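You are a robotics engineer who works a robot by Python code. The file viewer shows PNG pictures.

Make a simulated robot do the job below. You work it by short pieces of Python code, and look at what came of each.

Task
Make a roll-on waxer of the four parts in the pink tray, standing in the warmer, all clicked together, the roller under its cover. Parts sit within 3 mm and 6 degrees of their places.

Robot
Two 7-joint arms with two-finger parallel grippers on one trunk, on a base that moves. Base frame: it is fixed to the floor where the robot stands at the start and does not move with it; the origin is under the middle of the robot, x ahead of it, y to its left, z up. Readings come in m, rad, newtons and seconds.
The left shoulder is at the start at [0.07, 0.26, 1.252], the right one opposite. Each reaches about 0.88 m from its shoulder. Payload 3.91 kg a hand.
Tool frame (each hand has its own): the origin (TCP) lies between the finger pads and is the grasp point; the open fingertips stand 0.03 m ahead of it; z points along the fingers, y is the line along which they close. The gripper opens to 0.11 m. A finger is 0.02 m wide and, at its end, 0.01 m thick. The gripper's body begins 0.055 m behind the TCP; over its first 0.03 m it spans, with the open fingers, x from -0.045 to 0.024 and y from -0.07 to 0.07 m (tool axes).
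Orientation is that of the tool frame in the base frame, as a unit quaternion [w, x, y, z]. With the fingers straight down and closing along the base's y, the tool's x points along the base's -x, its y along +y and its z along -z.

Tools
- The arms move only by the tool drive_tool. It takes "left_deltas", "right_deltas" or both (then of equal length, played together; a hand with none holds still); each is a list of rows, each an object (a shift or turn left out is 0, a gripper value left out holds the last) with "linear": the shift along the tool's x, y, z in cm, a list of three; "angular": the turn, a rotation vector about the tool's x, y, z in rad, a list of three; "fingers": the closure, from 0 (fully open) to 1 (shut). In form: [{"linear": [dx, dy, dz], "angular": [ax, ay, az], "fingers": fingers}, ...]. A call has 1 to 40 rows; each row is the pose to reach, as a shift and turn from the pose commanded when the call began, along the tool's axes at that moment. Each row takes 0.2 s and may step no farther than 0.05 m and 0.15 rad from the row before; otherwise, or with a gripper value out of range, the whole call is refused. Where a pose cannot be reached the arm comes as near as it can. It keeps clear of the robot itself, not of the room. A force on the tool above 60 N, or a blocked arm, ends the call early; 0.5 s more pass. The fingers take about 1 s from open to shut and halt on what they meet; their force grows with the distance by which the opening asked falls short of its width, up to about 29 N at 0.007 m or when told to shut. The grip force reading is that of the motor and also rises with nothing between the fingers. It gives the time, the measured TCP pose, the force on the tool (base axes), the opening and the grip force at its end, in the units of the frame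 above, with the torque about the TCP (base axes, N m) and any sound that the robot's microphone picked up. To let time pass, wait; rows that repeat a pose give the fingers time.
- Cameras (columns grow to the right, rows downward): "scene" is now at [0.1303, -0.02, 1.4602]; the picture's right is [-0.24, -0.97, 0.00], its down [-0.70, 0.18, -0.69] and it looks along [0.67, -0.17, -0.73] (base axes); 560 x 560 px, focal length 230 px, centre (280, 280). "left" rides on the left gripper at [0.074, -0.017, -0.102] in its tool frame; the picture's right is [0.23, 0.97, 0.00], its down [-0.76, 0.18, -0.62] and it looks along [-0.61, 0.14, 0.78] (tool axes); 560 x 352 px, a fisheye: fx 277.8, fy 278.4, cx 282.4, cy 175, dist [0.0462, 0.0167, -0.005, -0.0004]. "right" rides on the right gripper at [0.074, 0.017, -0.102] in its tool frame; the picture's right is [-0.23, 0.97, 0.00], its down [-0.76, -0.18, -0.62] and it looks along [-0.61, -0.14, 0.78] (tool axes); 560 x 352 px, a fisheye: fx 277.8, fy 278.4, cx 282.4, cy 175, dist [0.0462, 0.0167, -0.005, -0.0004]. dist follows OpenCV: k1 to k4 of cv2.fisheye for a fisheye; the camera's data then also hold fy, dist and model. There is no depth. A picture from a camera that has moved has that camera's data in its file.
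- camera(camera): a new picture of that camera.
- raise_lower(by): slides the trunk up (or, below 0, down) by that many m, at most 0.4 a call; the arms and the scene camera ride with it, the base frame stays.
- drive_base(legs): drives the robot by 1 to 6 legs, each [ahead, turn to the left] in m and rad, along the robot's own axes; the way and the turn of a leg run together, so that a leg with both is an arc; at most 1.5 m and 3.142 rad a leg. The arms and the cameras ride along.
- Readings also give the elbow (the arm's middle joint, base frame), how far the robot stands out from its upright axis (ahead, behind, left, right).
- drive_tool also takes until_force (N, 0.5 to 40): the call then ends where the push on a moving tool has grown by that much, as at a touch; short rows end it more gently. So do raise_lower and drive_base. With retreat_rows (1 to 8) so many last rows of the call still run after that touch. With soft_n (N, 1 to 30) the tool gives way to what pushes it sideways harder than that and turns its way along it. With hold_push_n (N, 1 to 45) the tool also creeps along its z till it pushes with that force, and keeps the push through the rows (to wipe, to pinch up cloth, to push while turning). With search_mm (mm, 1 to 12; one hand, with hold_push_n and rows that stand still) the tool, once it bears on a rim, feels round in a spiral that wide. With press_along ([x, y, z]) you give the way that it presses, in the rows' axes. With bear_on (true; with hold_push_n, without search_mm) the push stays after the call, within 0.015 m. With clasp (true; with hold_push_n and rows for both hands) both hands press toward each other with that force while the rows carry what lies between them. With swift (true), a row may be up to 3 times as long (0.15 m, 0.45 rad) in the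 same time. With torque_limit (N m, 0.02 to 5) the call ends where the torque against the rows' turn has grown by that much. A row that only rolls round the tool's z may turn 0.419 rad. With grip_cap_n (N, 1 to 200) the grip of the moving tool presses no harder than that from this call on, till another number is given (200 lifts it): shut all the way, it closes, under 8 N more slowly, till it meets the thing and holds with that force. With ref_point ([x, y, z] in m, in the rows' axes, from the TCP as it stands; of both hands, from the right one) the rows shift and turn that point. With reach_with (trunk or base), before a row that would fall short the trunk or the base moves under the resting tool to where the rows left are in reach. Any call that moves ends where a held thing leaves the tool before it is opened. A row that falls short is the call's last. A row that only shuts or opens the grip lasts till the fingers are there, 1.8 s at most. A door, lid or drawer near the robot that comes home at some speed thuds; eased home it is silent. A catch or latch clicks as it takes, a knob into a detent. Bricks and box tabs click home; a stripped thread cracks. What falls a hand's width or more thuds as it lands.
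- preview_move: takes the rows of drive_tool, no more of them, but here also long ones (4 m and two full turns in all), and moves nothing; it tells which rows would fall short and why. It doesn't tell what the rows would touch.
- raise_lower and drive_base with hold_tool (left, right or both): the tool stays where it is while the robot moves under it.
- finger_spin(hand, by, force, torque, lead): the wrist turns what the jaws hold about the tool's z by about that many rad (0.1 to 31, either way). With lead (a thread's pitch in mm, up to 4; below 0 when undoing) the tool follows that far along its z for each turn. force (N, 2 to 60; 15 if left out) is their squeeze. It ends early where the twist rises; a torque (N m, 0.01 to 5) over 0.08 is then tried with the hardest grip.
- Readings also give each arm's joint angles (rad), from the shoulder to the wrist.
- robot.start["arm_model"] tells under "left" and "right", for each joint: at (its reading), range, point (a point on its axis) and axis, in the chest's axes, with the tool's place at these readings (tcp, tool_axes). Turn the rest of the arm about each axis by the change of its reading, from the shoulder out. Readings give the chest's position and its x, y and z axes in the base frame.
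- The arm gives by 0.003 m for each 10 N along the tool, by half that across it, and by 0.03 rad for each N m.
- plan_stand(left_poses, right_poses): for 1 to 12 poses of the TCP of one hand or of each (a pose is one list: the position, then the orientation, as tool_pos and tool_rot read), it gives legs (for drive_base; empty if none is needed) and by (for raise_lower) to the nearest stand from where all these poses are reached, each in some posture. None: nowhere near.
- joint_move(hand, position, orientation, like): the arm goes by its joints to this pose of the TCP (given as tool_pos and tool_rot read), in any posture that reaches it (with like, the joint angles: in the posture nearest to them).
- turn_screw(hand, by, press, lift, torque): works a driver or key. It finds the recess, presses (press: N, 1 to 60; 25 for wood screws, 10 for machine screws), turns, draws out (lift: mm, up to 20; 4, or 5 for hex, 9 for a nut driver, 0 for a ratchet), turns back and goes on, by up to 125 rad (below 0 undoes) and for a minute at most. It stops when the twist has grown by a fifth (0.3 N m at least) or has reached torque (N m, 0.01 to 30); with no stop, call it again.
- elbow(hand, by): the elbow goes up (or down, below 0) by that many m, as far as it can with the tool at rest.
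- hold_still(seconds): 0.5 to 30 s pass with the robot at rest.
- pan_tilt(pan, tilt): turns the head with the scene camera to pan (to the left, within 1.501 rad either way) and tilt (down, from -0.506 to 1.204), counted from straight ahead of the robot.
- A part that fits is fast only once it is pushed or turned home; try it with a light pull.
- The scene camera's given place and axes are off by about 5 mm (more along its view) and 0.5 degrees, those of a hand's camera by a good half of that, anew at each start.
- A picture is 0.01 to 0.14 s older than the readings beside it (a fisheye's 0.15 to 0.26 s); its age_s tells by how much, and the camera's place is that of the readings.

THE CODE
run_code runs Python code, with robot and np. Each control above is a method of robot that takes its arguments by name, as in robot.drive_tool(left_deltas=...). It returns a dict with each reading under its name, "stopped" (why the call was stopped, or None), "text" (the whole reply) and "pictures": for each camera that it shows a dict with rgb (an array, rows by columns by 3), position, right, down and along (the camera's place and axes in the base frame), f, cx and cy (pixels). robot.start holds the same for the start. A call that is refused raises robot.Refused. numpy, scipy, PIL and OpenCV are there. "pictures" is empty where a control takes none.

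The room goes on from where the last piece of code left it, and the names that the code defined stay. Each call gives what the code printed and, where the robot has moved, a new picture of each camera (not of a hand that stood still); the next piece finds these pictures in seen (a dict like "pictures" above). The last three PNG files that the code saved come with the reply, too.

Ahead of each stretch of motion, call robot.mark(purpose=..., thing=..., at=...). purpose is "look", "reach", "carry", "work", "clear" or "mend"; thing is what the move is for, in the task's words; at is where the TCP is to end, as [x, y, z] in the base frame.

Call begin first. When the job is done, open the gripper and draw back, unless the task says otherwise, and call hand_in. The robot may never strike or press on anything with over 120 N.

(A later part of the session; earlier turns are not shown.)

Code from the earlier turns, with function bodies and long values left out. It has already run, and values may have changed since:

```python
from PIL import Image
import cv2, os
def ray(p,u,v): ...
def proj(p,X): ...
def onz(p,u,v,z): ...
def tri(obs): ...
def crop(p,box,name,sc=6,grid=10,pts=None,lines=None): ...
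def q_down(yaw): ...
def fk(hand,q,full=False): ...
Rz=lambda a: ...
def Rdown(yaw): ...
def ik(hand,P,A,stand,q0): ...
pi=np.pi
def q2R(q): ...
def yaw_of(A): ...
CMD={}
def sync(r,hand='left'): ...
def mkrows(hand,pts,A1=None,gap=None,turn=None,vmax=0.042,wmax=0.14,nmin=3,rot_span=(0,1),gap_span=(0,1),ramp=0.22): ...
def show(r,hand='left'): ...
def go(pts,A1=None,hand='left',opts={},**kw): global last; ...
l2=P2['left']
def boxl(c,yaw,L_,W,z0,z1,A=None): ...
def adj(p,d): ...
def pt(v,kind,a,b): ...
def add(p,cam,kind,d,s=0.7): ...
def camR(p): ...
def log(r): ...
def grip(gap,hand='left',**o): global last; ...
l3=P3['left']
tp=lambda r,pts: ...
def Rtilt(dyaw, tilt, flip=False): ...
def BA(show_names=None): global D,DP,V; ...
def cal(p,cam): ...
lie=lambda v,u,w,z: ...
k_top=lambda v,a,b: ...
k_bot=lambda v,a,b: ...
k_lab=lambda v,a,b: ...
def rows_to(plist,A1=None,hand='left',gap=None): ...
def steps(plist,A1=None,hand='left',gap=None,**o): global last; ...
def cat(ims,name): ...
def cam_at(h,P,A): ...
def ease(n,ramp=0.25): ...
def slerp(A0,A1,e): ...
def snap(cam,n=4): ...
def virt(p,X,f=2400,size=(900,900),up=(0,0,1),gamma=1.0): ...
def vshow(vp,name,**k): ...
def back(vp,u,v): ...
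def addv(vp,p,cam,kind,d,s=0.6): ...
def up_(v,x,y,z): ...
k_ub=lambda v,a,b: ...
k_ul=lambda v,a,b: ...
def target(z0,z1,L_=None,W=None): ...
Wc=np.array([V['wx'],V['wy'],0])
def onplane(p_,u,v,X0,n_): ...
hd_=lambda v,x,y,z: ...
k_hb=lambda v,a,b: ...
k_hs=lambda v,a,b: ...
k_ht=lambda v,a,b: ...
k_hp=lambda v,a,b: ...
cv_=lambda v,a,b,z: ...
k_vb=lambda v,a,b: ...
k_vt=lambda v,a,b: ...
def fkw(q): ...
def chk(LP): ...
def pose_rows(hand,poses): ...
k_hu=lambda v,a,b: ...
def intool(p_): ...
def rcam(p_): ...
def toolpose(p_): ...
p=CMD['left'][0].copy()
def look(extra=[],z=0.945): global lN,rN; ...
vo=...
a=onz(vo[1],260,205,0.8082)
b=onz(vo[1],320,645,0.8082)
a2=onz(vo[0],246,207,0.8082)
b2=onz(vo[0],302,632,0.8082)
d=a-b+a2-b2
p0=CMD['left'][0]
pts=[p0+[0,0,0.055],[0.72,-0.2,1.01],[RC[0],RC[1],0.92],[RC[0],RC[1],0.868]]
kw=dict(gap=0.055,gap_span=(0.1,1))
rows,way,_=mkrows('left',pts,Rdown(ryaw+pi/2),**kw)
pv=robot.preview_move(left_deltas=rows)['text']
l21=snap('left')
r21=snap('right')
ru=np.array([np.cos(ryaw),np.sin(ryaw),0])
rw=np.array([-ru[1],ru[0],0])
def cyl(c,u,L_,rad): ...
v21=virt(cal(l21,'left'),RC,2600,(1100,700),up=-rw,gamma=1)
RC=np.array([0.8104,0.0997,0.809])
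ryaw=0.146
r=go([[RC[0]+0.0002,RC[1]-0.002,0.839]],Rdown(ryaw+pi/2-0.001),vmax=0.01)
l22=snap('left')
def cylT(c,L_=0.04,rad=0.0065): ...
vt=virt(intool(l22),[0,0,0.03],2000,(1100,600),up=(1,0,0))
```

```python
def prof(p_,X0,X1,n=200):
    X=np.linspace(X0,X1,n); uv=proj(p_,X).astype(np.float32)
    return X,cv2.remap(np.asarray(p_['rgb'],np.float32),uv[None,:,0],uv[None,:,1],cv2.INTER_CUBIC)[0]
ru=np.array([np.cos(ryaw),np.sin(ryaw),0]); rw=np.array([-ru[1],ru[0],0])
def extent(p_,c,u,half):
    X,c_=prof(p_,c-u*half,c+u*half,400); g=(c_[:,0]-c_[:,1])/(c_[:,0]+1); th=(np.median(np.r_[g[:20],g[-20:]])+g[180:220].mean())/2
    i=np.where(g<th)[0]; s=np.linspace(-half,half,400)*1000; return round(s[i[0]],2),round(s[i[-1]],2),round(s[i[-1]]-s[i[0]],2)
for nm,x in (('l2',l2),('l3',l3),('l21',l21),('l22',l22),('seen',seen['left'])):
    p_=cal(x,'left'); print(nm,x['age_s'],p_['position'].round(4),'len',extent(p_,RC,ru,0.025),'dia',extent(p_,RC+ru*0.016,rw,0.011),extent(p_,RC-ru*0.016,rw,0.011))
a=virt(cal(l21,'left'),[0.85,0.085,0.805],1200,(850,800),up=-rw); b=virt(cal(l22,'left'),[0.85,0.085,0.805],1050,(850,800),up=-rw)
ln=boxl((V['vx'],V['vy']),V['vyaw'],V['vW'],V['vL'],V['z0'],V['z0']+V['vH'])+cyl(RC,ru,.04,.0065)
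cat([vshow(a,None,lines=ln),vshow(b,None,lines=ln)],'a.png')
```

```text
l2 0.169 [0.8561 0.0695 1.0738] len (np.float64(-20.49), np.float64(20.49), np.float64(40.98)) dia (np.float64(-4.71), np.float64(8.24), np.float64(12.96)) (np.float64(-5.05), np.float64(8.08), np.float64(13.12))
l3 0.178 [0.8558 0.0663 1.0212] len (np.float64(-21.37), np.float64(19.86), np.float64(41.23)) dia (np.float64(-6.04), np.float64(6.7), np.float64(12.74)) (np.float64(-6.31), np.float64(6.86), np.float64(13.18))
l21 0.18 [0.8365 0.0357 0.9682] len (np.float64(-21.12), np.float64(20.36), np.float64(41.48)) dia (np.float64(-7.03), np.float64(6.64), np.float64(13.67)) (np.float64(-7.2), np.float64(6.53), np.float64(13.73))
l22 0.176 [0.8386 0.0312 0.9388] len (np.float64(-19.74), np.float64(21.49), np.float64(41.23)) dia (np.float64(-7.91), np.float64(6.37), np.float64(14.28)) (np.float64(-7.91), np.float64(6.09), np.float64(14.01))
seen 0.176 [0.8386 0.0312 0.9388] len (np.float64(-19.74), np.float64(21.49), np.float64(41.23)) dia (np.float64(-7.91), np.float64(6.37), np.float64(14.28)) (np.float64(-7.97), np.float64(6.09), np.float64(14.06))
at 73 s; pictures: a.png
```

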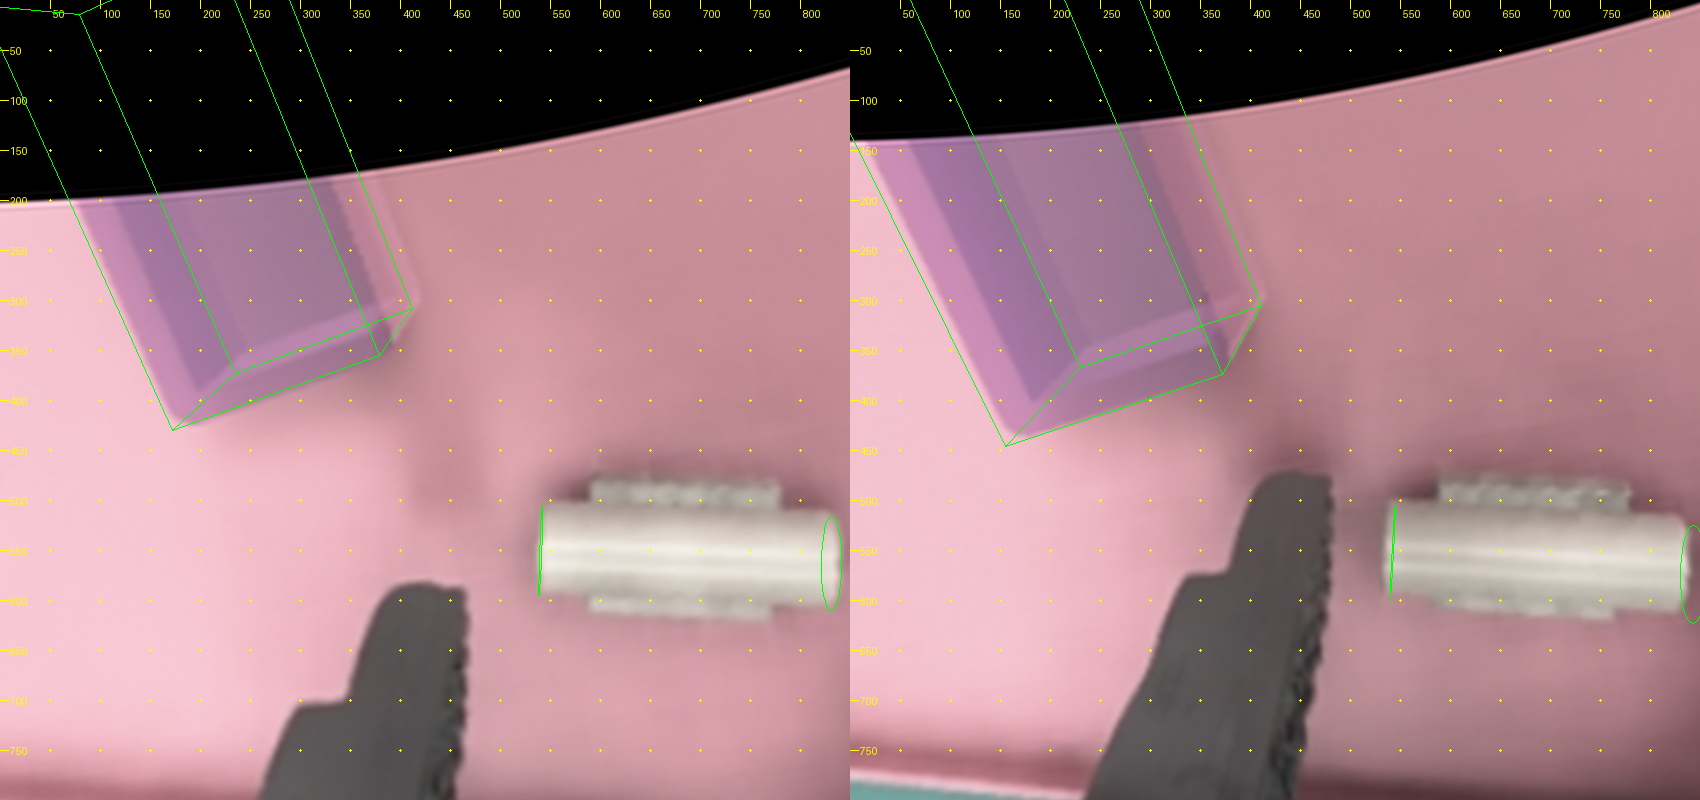

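```python
p0,A0=CMD['left']
r=steps([p0+A0@[0.0005,-0.0008,0.0007]]*5,gap=0); log(r); G23=r
l23=snap('left')
vt=virt(intool(l23),[0,0,0.03],2000,(1100,600),up=(1,0,0)); vshow(vt,'a.png',lines=cylT([0,0,0.03]))
vr=virt(rcam(r21),Wc+[0,0,0.95],3600,(1000,700),gamma=0.7); vshow(vr,'b.png',lines=target(0.9345,0.9345+V['hs'],V['hL'],V['hW'])+target(0.9345+V['hs'],0.9345+V['hH'],V['hl'],V['hw']))
```

```text
t 74.4 stopped None pos [0.8114, 0.0993, 0.8379] yaw 1.7152 z [-0.0043  0.0011 -1.    ] F [0.4, 0.3, 1.0] T [-0.05, -0.02, 0.0] gap 0.0386 29.2 q [2.08, 1.182, -2.309, 1.977, -1.26, 0.073, -1.651]
   >> left_mean force: [0.1, 0.05, 0.22]
   >> right_mean force: [-0.04, 0.2, 0.26]
   >> left joints allow a turn about the tool's z of: [1.396, -4.538]
   meas-cmd mm [-0.1  2.  -0.4] rot [ 0.0011  0.0043 -0.0006]
at 74 s; pictures: scene, left, a.png, b.png
```

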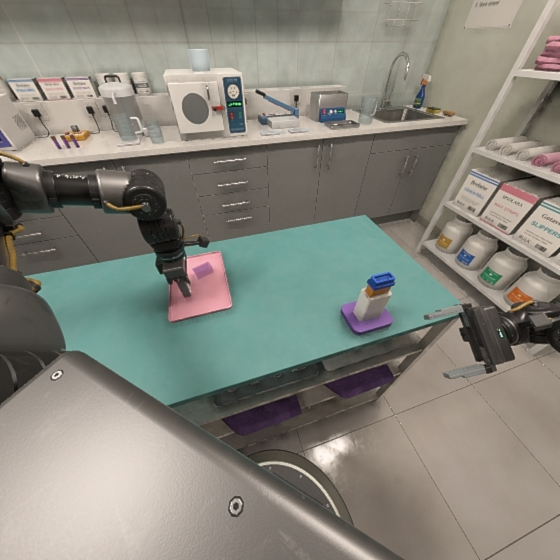

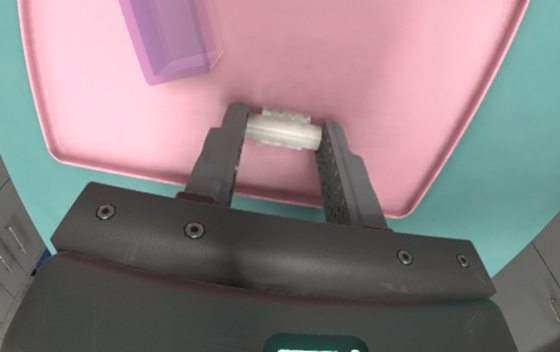

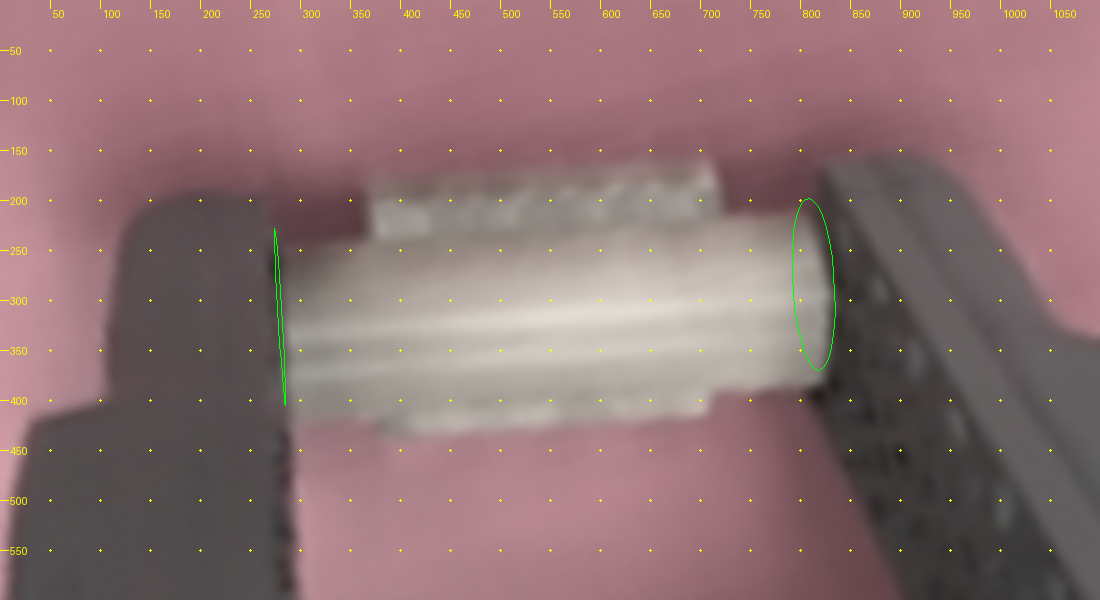

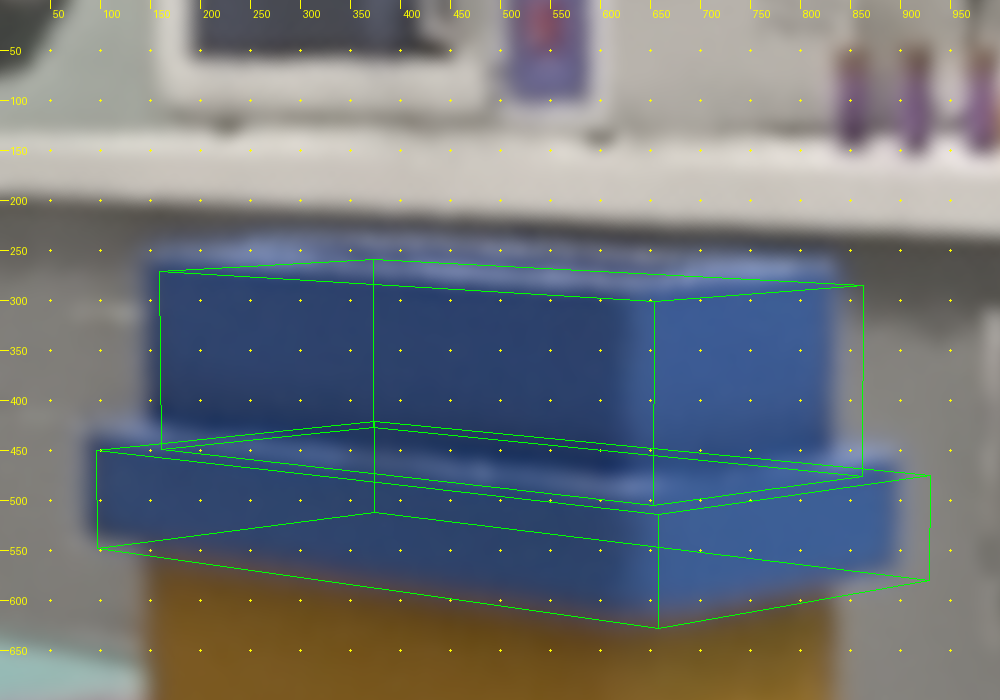

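```python
robot.mark(purpose='carry',thing='the roller, into the head',at=[Wc[0],Wc[1],0.988])
p0=CMD['left'][0]
r=go([p0+[0,-0.002,0.03]],vmax=0.012); log(r)
l24=snap('left')
vt=virt(intool(l24),[0,0,0.03],2000,(1100,600),up=(1,0,0)); vshow(vt,'a.png',lines=cylT([0,0,0.03]))
```

```text
t 75.6 stopped None pos [0.8114, 0.0975, 0.87] yaw 1.7152 z [-0.0043  0.0011 -1.    ] F [0.6, -0.2, -0.1] T [0.0, 0.0, 0.01] gap 0.0386 29.0 q [2.149, 1.183, -2.278, 1.99, -1.339, 0.127, -1.642]
   >> left joints allow a turn about the tool's z of: [1.396, -4.538]
   meas-cmd mm [-0.1  2.2  1.7] rot [ 0.0011  0.0043 -0.0006]
at 76 s; pictures: scene, left, a.png
```

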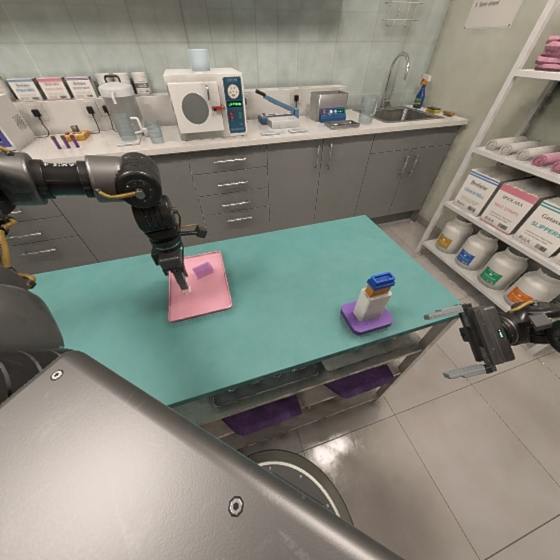

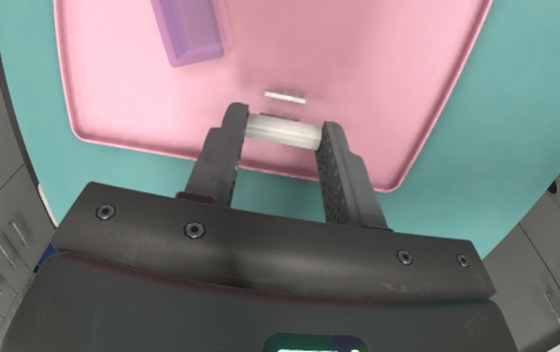

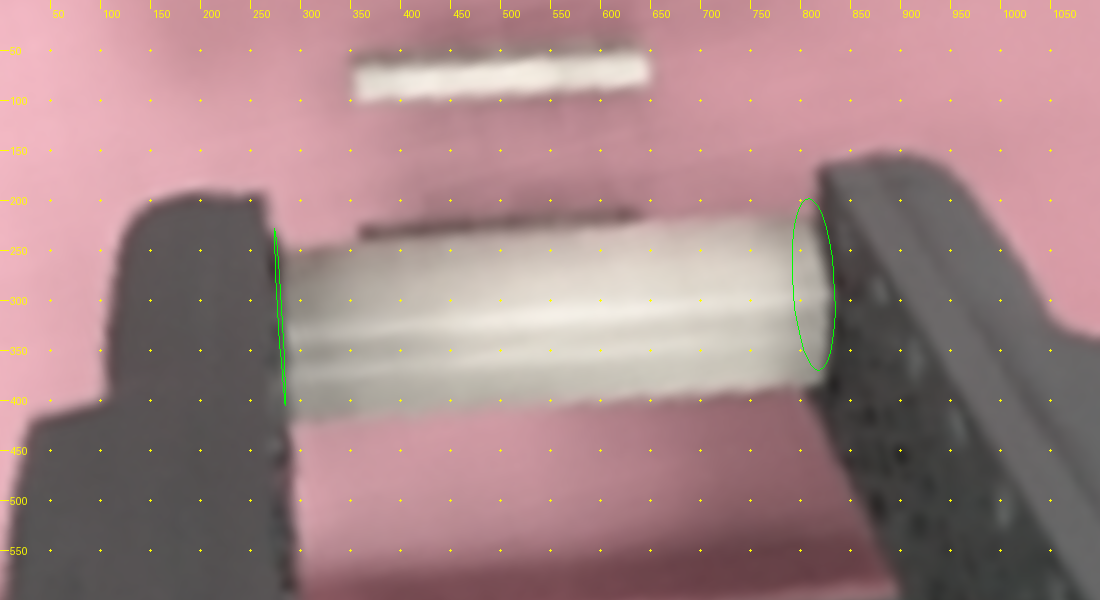

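```python
AW2=Rdown(V['wyaw']+pi+0.002); p0=CMD['left'][0]
pts=[[0.79,0.02,0.92],[0.71,-0.28,1.022],[0.6393,-0.386,1.025],[0.6393,-0.386,1.005]]
kw=dict(vmax=0.03,wmax=0.12,rot_span=(0.0,0.93))
rows,way,_=mkrows('left',pts,AW2,**kw); print(len(rows)); print(way[::3].round(3))
pv=robot.preview_move(left_deltas=rows)['text']; print(pv)
if 'every row' in pv:
    r=go(pts,AW2,**kw); log(r)
    l25=snap('left'); r25=snap('right'); G25=r; print(toolpose(l25)[0])
    vr=virt(rcam(r25),Wc+[0,0,0.96],3600,(1000,700),gamma=0.7); vshow(vr,'a.png')
    vt=virt(intool(l25),[0,0,0.04],2000,(1100,800),up=(1,0,0),gamma=0.7); vshow(vt,'b.png')
```

```text
24
[[ 0.811  0.093  0.87 ]
 [ 0.801  0.058  0.891]
 [ 0.781 -0.015  0.927]
 [ 0.76  -0.094  0.958]
 [ 0.737 -0.175  0.986]
 [ 0.711 -0.256  1.01 ]
 [ 0.674 -0.334  1.024]
 [ 0.642 -0.382  1.015]]
every row is in reach
t 80.7 stopped None pos [0.6397, -0.3869, 1.0063] yaw 3.2836 z [-3.e-04  4.e-03 -1.e+00] F [0.4, 0.2, 0.8] T [-0.02, 0.03, 0.02] gap 0.0386 29.2 q [2.147, -0.141, -2.058, 1.278, -1.189, 0.71, 0.595]
   >> left joints allow a turn about the tool's z of: [4.014, -2.443]
   meas-cmd mm [ 0.4 -0.9  1.3] rot [ 0.004   0.0003 -0.0052]
[ 0.64010897 -0.38690472  1.00708125]
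at 81 s; pictures: scene, left, a.png, b.png
```

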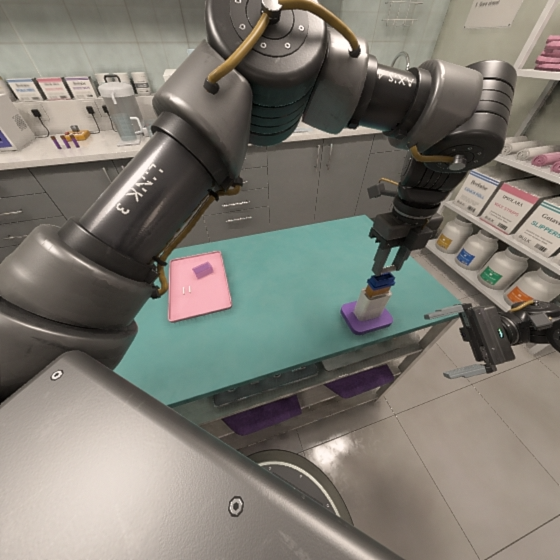

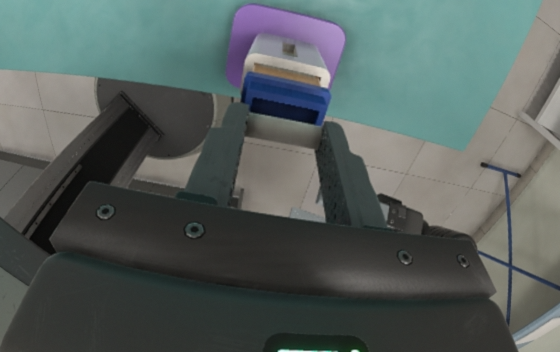

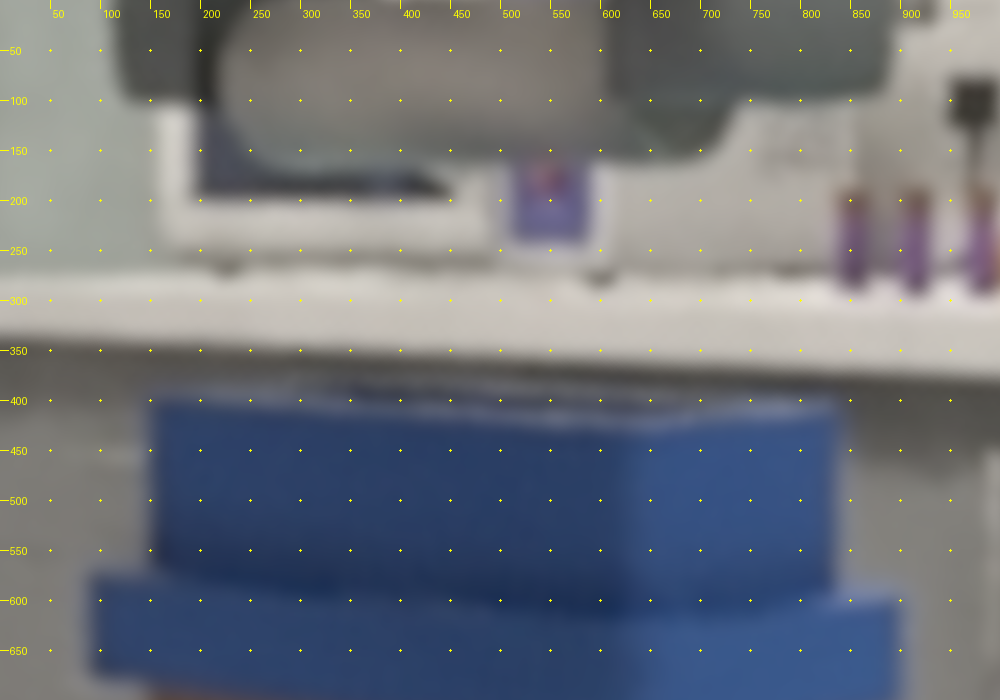

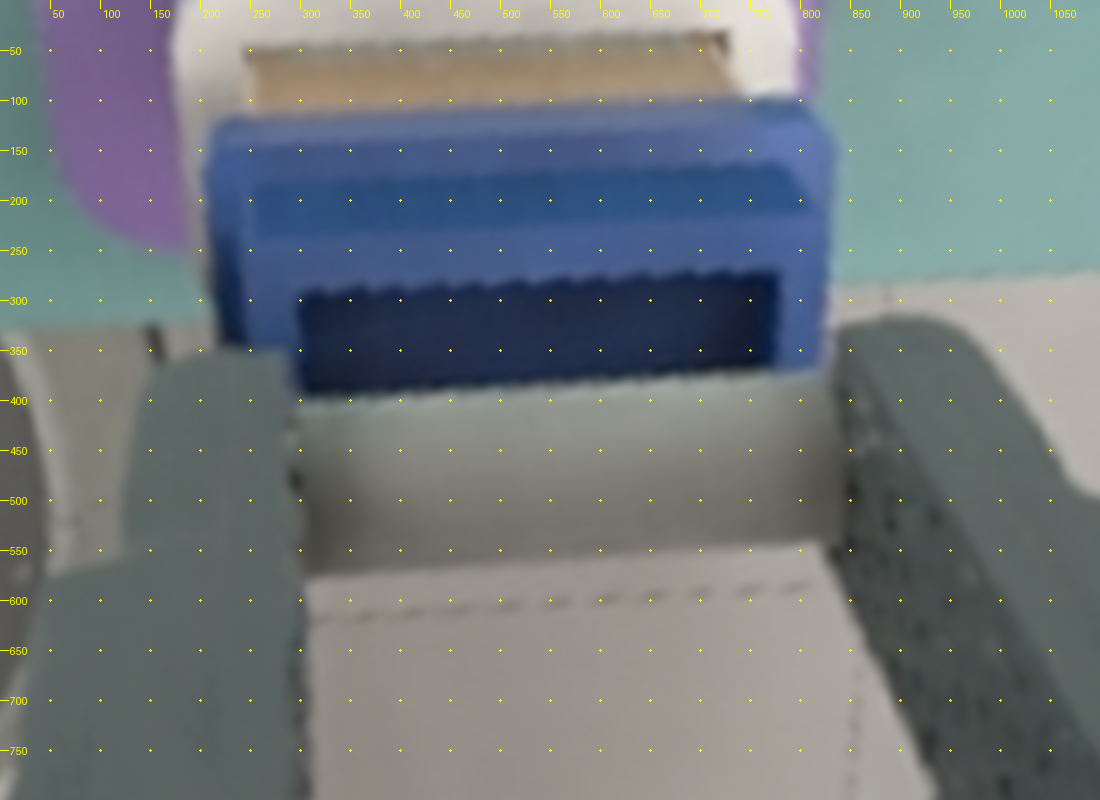

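```python
a=onz(vt,297,292,0.0518);b=onz(vt,781,269,0.0518);print(a,b,(a+b)/2-[V['hpw']/2,0,0],np.arctan2((b-a)[0],(b-a)[1]))
a=onz(vt,330,488,0.0283);b=onz(vt,790,457,0.0283);print(a,b,np.arctan2((b-a)[0],(b-a)[1]))
print(onz(vt,294,490,0.0283),onz(vt,843,455,0.0226))
```

```text
[ 0.00519672 -0.01946229  0.0518    ] [0.00520136 0.02098916 0.0518    ] [-0.00150971  0.00076343  0.0518    ] 0.00011480079732231991
[-0.00030431 -0.01755056  0.0283    ] [6.60271189e-05 1.66232359e-02 2.83000000e-02] 0.010836543251795611
[-0.00029725 -0.02015577  0.0283    ] [0.00311289 0.01900882 0.0226    ]
at 81 s; pictures: none, as the robot has not moved
```

```python
p0,A0=CMD['left']; p=p0+A0@[-0.0007,0.0012,0]; AWc=A0.copy()
r=steps([[p[0],p[1],z] for z in (1.001,0.996,0.992,0.9895,0.988,0.9865,0.985,0.9838)],until_force=4); log(r)
def look2(z=0.96):
    global lN,rN,vt
    lN=snap('left'); rN=snap('right')
    vshow(virt(rcam(rN),Wc+[0,0,z],3600,(1000,700),gamma=0.7),'a.png')
    vt=virt(intool(lN),[0,0,0.04],2000,(1100,800),up=(1,0,0),gamma=0.7); vshow(vt,'b.png')
look2()
```

```text
t 82.8 stopped stopped in row 8 (left hand): the force on the tool changed by as much as was asked; the commanded pose now lies on the row's line, as far along as the tool got pos [0.6384, -0.3873, 0.9875] yaw 3.2836 z [-1.e-04  2.e-03 -1.e+00] F [0.1, -0.3, 0.3] T [-0.02, -0.01, -0.01] gap 0.0386 28.5 q [2.112, -0.138, -2.054, 1.293, -1.176, 0.667, 0.613]
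   >> left joints allow a turn about the tool's z of: [4.014, -2.443]
   >> stopped in row 8 (left hand): the force on the tool changed by as much as was asked; the commanded pose now lies on the row's line, as far along as the tool got
at 83 s; pictures: scene, left, a.png, b.png
```

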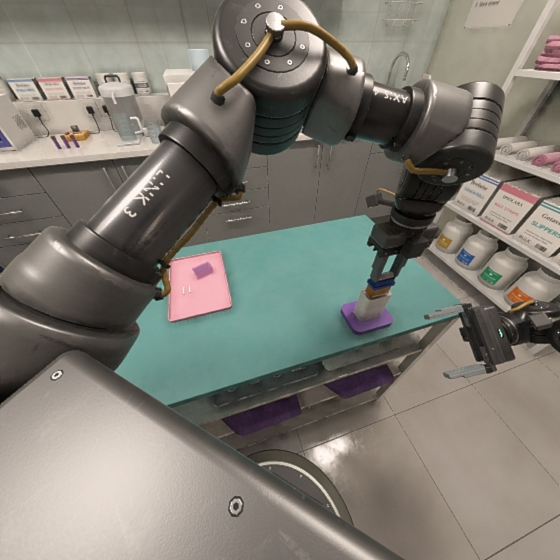

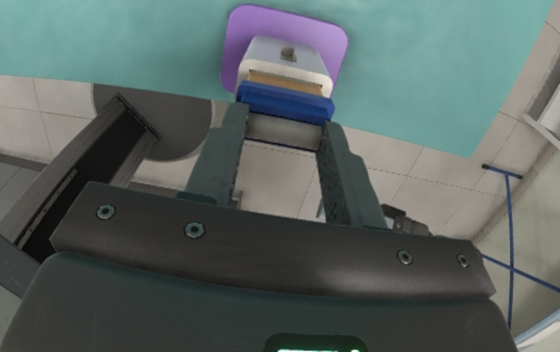

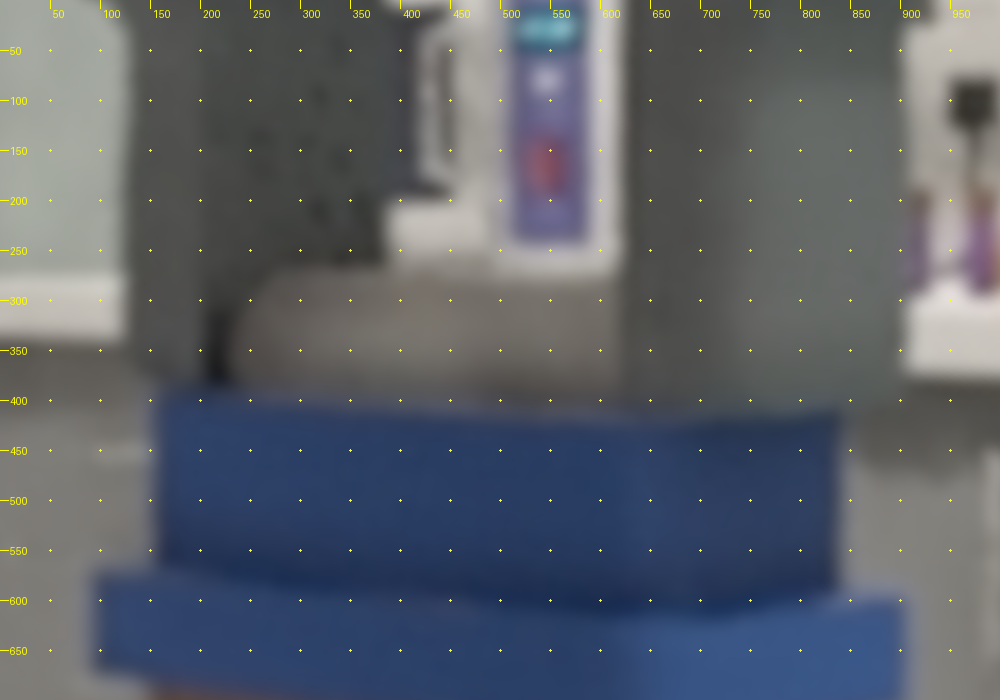

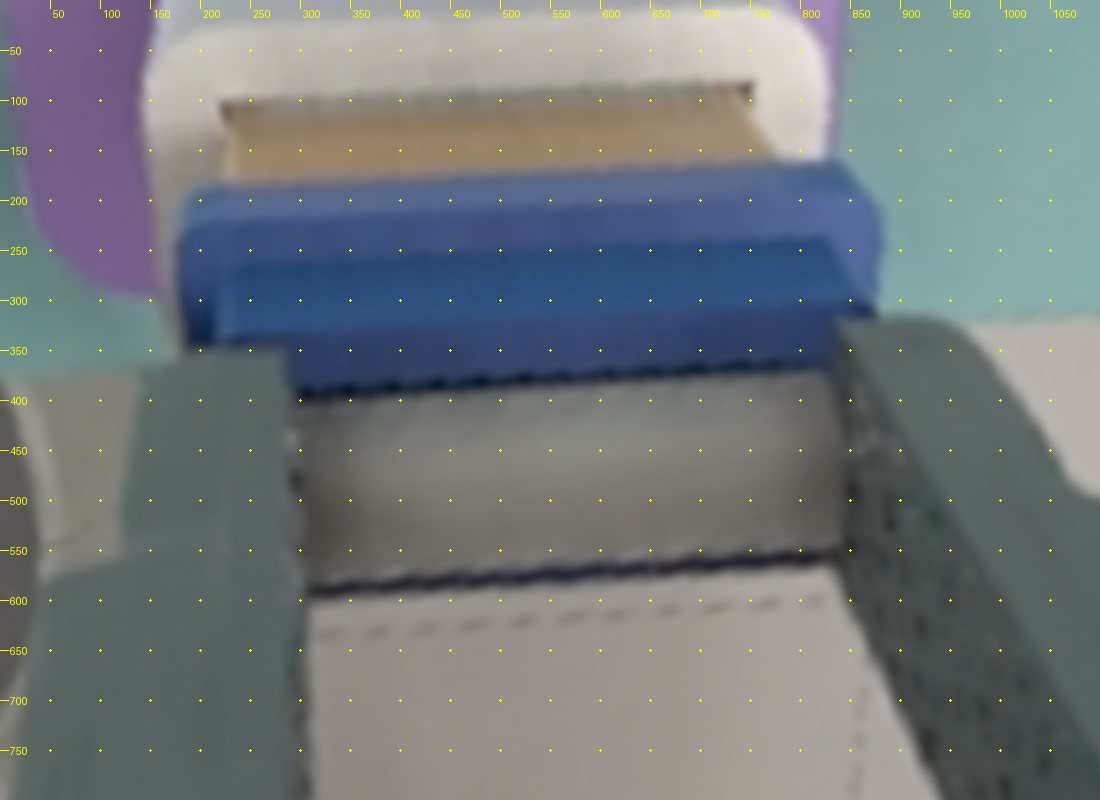

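```python
CMD['left']=[np.array([p[0],p[1],0.9865]),AWc]
robot.mark(purpose='work',thing='the roller, pressed home in the head',at=[p[0],p[1],0.985])
r=steps([[p[0],p[1]+0.0003,z] for z in np.arange(0.985,0.9755,-0.0015)],until_force=24); log(r)
look2()
```

```text
t 84.6 stopped None pos [0.6382, -0.387, 0.9873] yaw 3.2878 z [ 0.  0. -1.] F [-0.1, -0.3, 21.3] T [0.09, 0.06, -0.04] gap 0.0386 29.3 q [2.107, -0.138, -2.054, 1.288, -1.175, 0.663, 0.611]
   >> left joints allow a turn about the tool's z of: [4.014, -2.443]
   meas-cmd mm [-0.6 -0.  11.3] rot [ 0.     0.    -0.001]
at 85 s; pictures: scene, a.png, b.png
```

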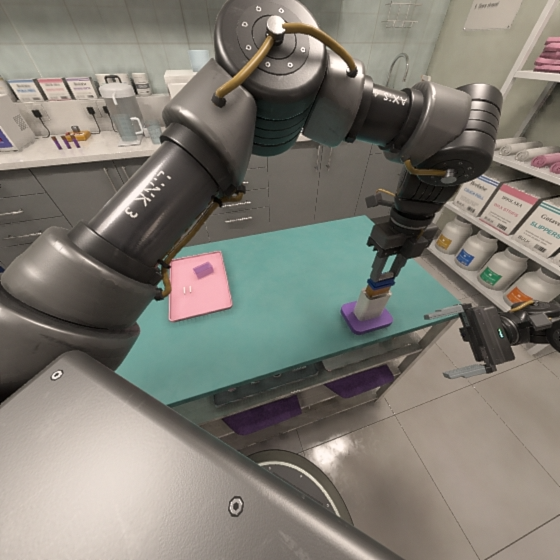

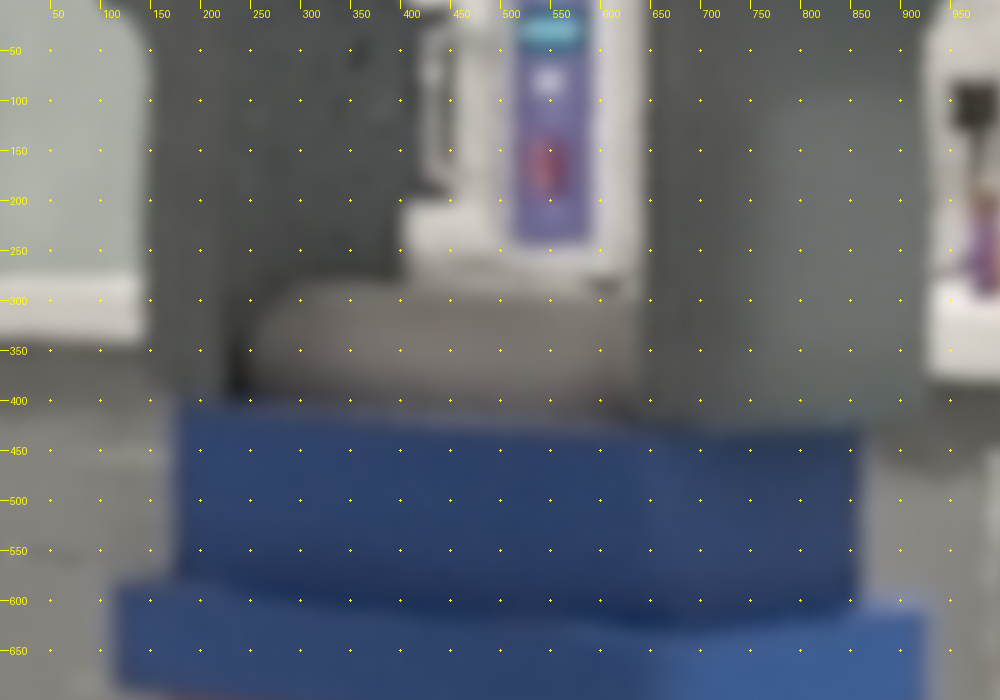

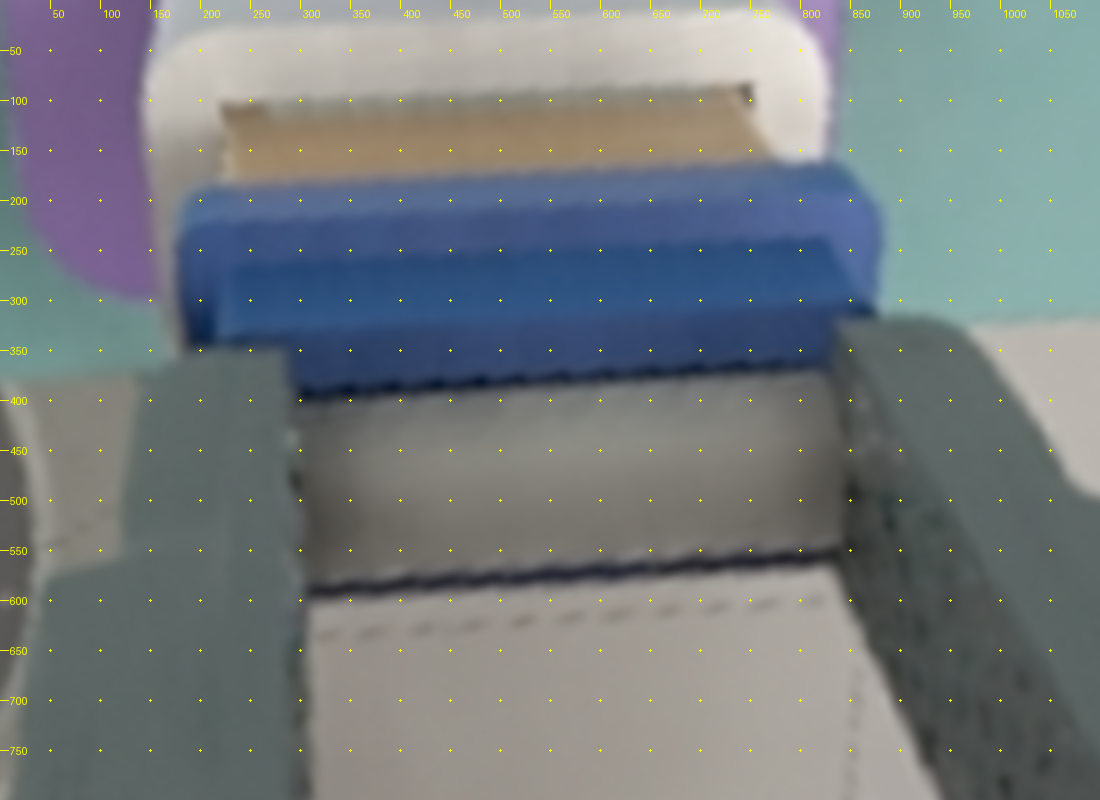

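```python
robot.mark(purpose='reach',thing='the roller, taken higher to press it home',at=[p[0],p[1],0.990])
rows,_=rows_to([[p[0],p[1]+0.0003,z] for z in (0.982,0.986,0.986,0.986,0.986,0.9885)])
rows[2]['fingers']=1-0.046/0.11
r=robot.drive_tool(left_deltas=rows); last=r; show(r); CMD['left']=[np.array([p[0],p[1]+0.0003,0.9885]),AWc]; log(r)
look2()
```

```text
t 86.2 stopped None pos [0.64, -0.3865, 0.9899] yaw 3.2898 z [-0.0038 -0.0023 -1.    ] F [-0.1, -0.1, -1.0] T [-0.01, -0.01, 0.01] gap 0.0459 0.0 q [2.112, -0.133, -2.049, 1.292, -1.182, 0.667, 0.613]
   >> left joints allow a turn about the tool's z of: [4.014, -2.443]
   meas-cmd mm [1.2 0.5 1.4] rot [-0.0023  0.0038  0.001 ]
at 86 s; pictures: scene, left, a.png, b.png
```

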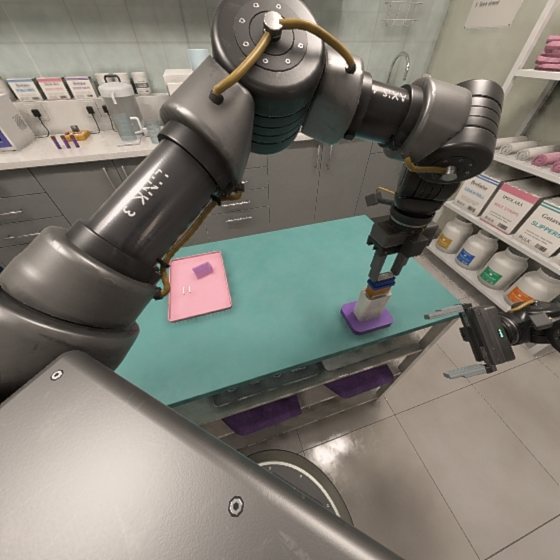

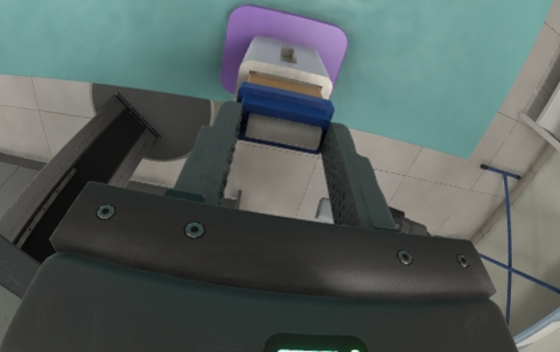

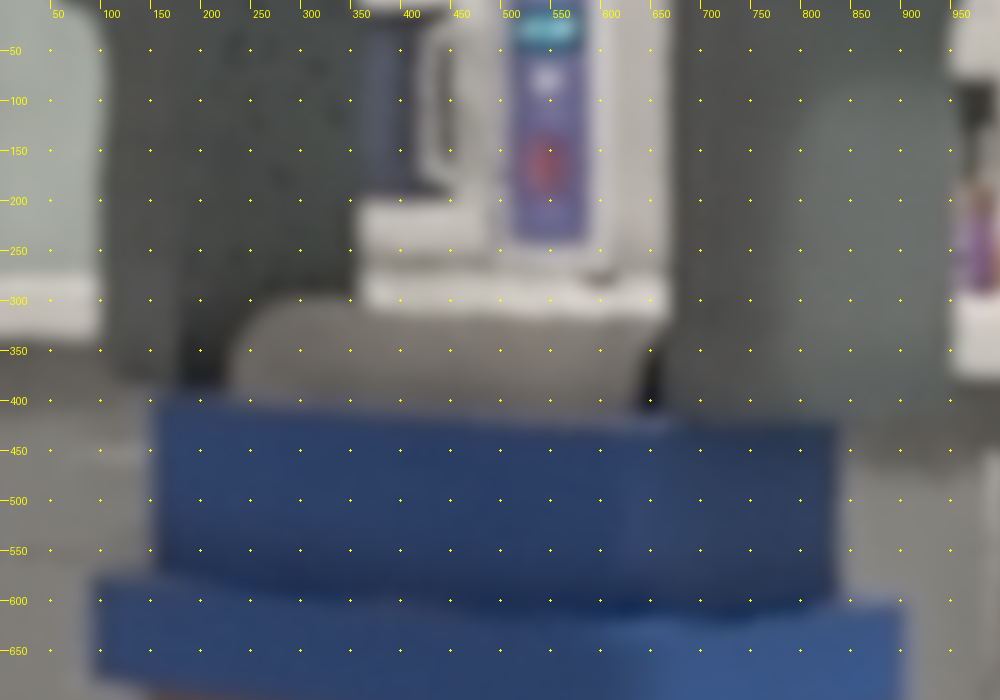

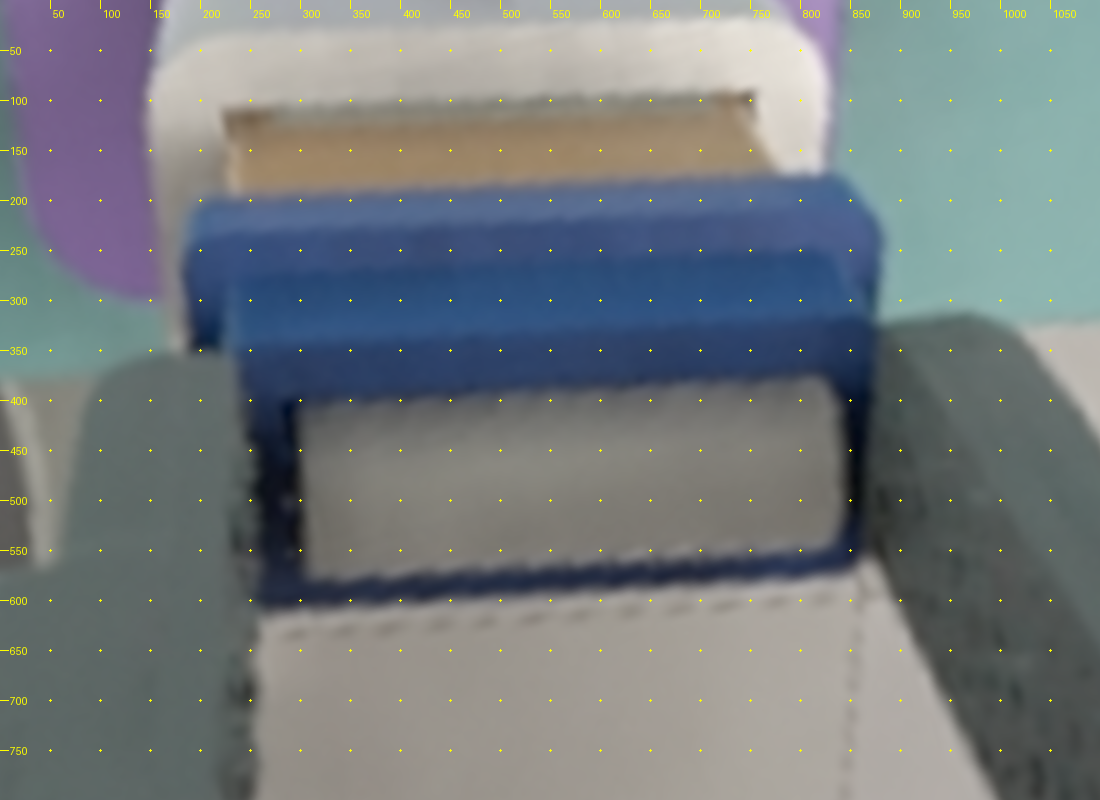

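```python
r=grip(0); log(r); look2(); Image.open('a.png').save('c.png')
if r['left_finger_gap']>0.035:
    robot.mark(purpose='work',thing='the roller, pressed home in the head',at=[p[0],p[1],0.988])
    r=steps([[p[0],p[1]+0.0003,z] for z in list(np.arange(0.987,0.9785,-0.0015))+[0.9785,0.9785]],until_force=24); log(r)
    look2()
```

```text
t 87.3 stopped None pos [0.6401, -0.3874, 0.9898] yaw 3.2898 z [-4.e-03 -3.e-04 -1.e+00] F [0.8, 0.2, -0.6] T [0.04, 0.03, 0.01] gap 0.0387 28.9 q [2.114, -0.134, -2.049, 1.288, -1.183, 0.668, 0.611]
   >> left_mean force: [0.08, 0.14, 0.22]
   >> right_mean force: [-0.07, -0.01, -0.03]
   >> left joints allow a turn about the tool's z of: [4.014, -2.443]
   meas-cmd mm [ 1.3 -0.4  1.3] rot [-0.0003  0.004   0.001 ]
t 89.1 stopped None pos [0.6408, -0.3866, 0.9889] yaw 3.2898 z [-0.0013 -0.0101 -0.9999] F [1.5, -1.2, 20.5] T [-0.09, 0.01, -0.05] gap 0.0387 29.1 q [2.107, -0.126, -2.042, 1.299, -1.178, 0.651, 0.618]
   >> left joints allow a turn about the tool's z of: [4.014, -2.443]
   >> heard: snap
   meas-cmd mm [ 2.   0.4 10.4] rot [-0.0101  0.0013  0.001 ]
at 89 s; pictures: scene, left, c.png, a.png, b.png
```

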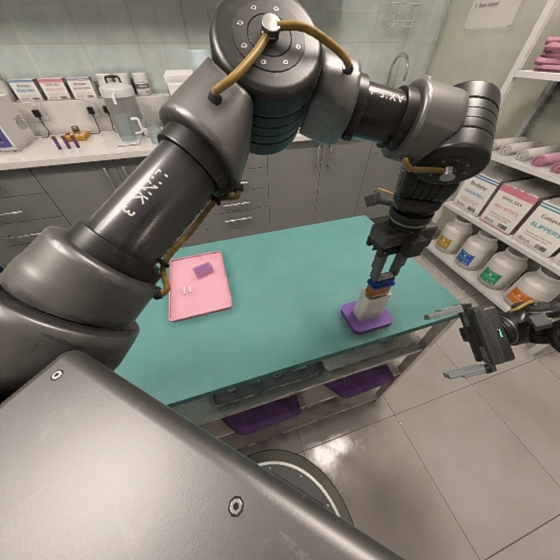

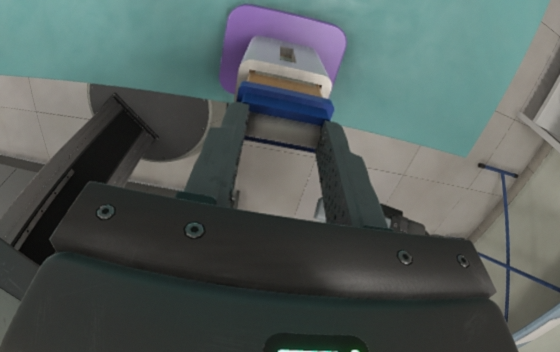

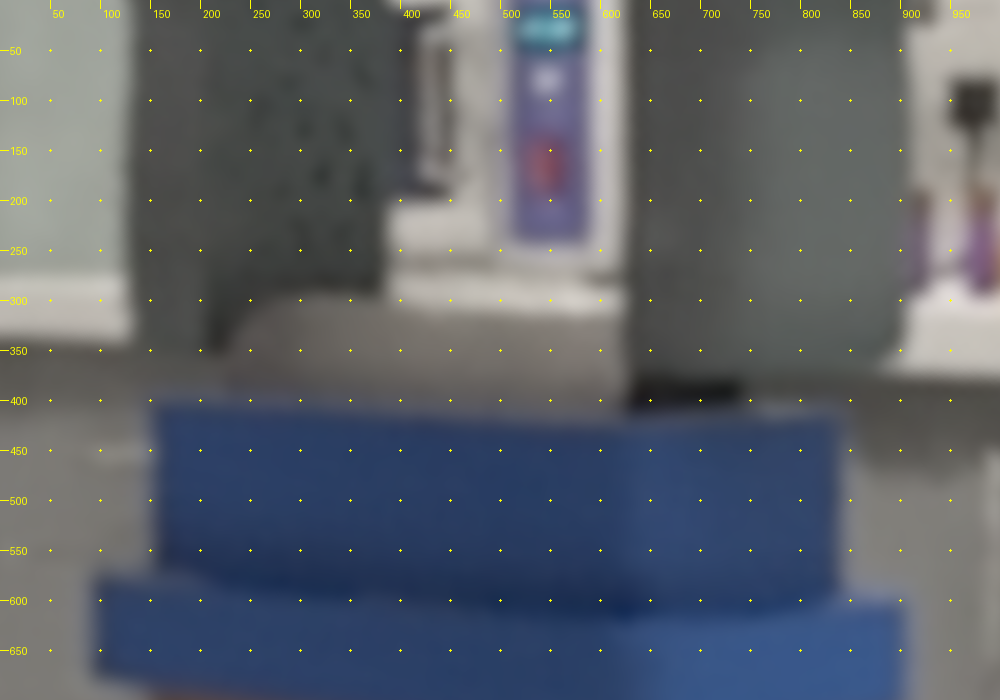

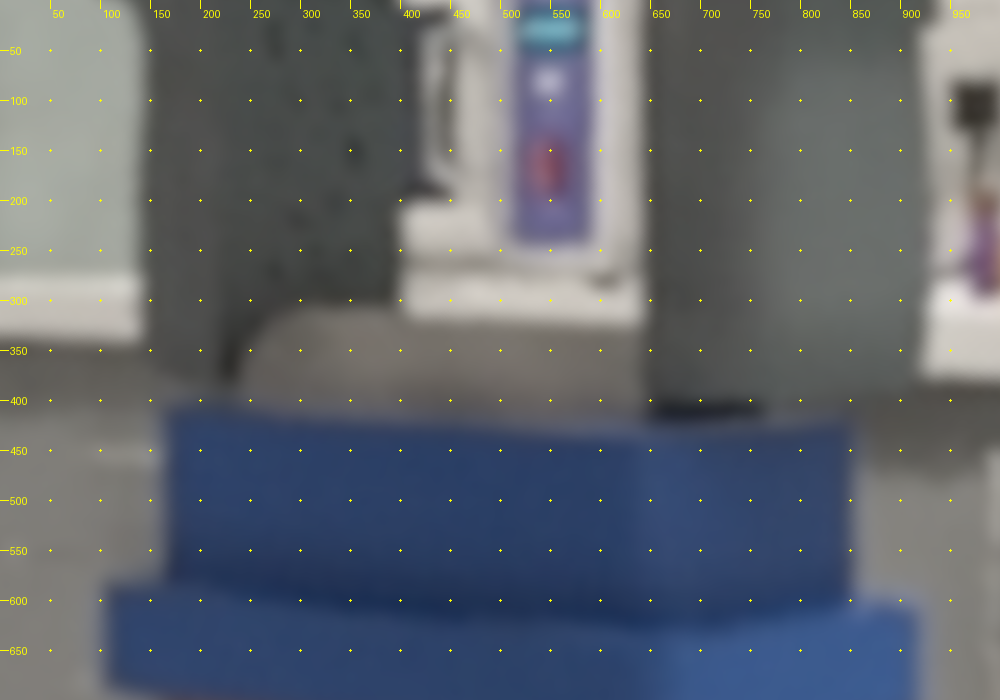

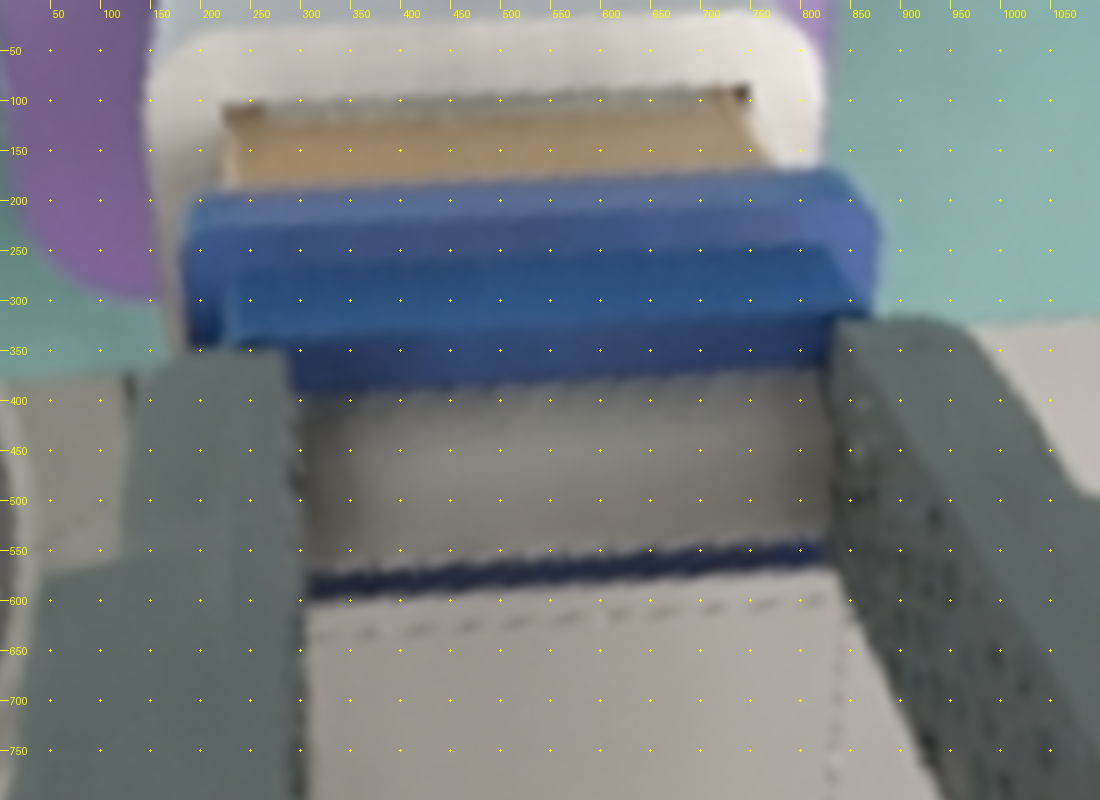

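```python
robot.mark(purpose='work',thing='the roller, checked with a light pull',at=[p[0],p[1],0.993])
r=steps([[p[0],p[1],z] for z in (0.984,0.988,0.9905,0.992,0.992,0.992)]); log(r)
look2(z=0.94)
```

```text
t 90.4 stopped None pos [0.6394, -0.3867, 0.9939] yaw 3.2878 z [ 1.e-04 -2.e-03 -1.e+00] F [1.5, 0.6, -1.1] T [-0.02, -0.1, -0.04] gap 0.0387 28.8 q [2.117, -0.136, -2.046, 1.286, -1.192, 0.672, 0.607]
   >> left_mean force: [0.57, 0.4, -1.69]
   >> right_mean force: [-0.48, -0.23, -0.35]
   >> left joints allow a turn about the tool's z of: [4.014, -2.443]
   meas-cmd mm [0.6 0.6 1.9] rot [-0.002  -0.0001 -0.001 ]
at 90 s; pictures: scene, left, a.png, b.png
```

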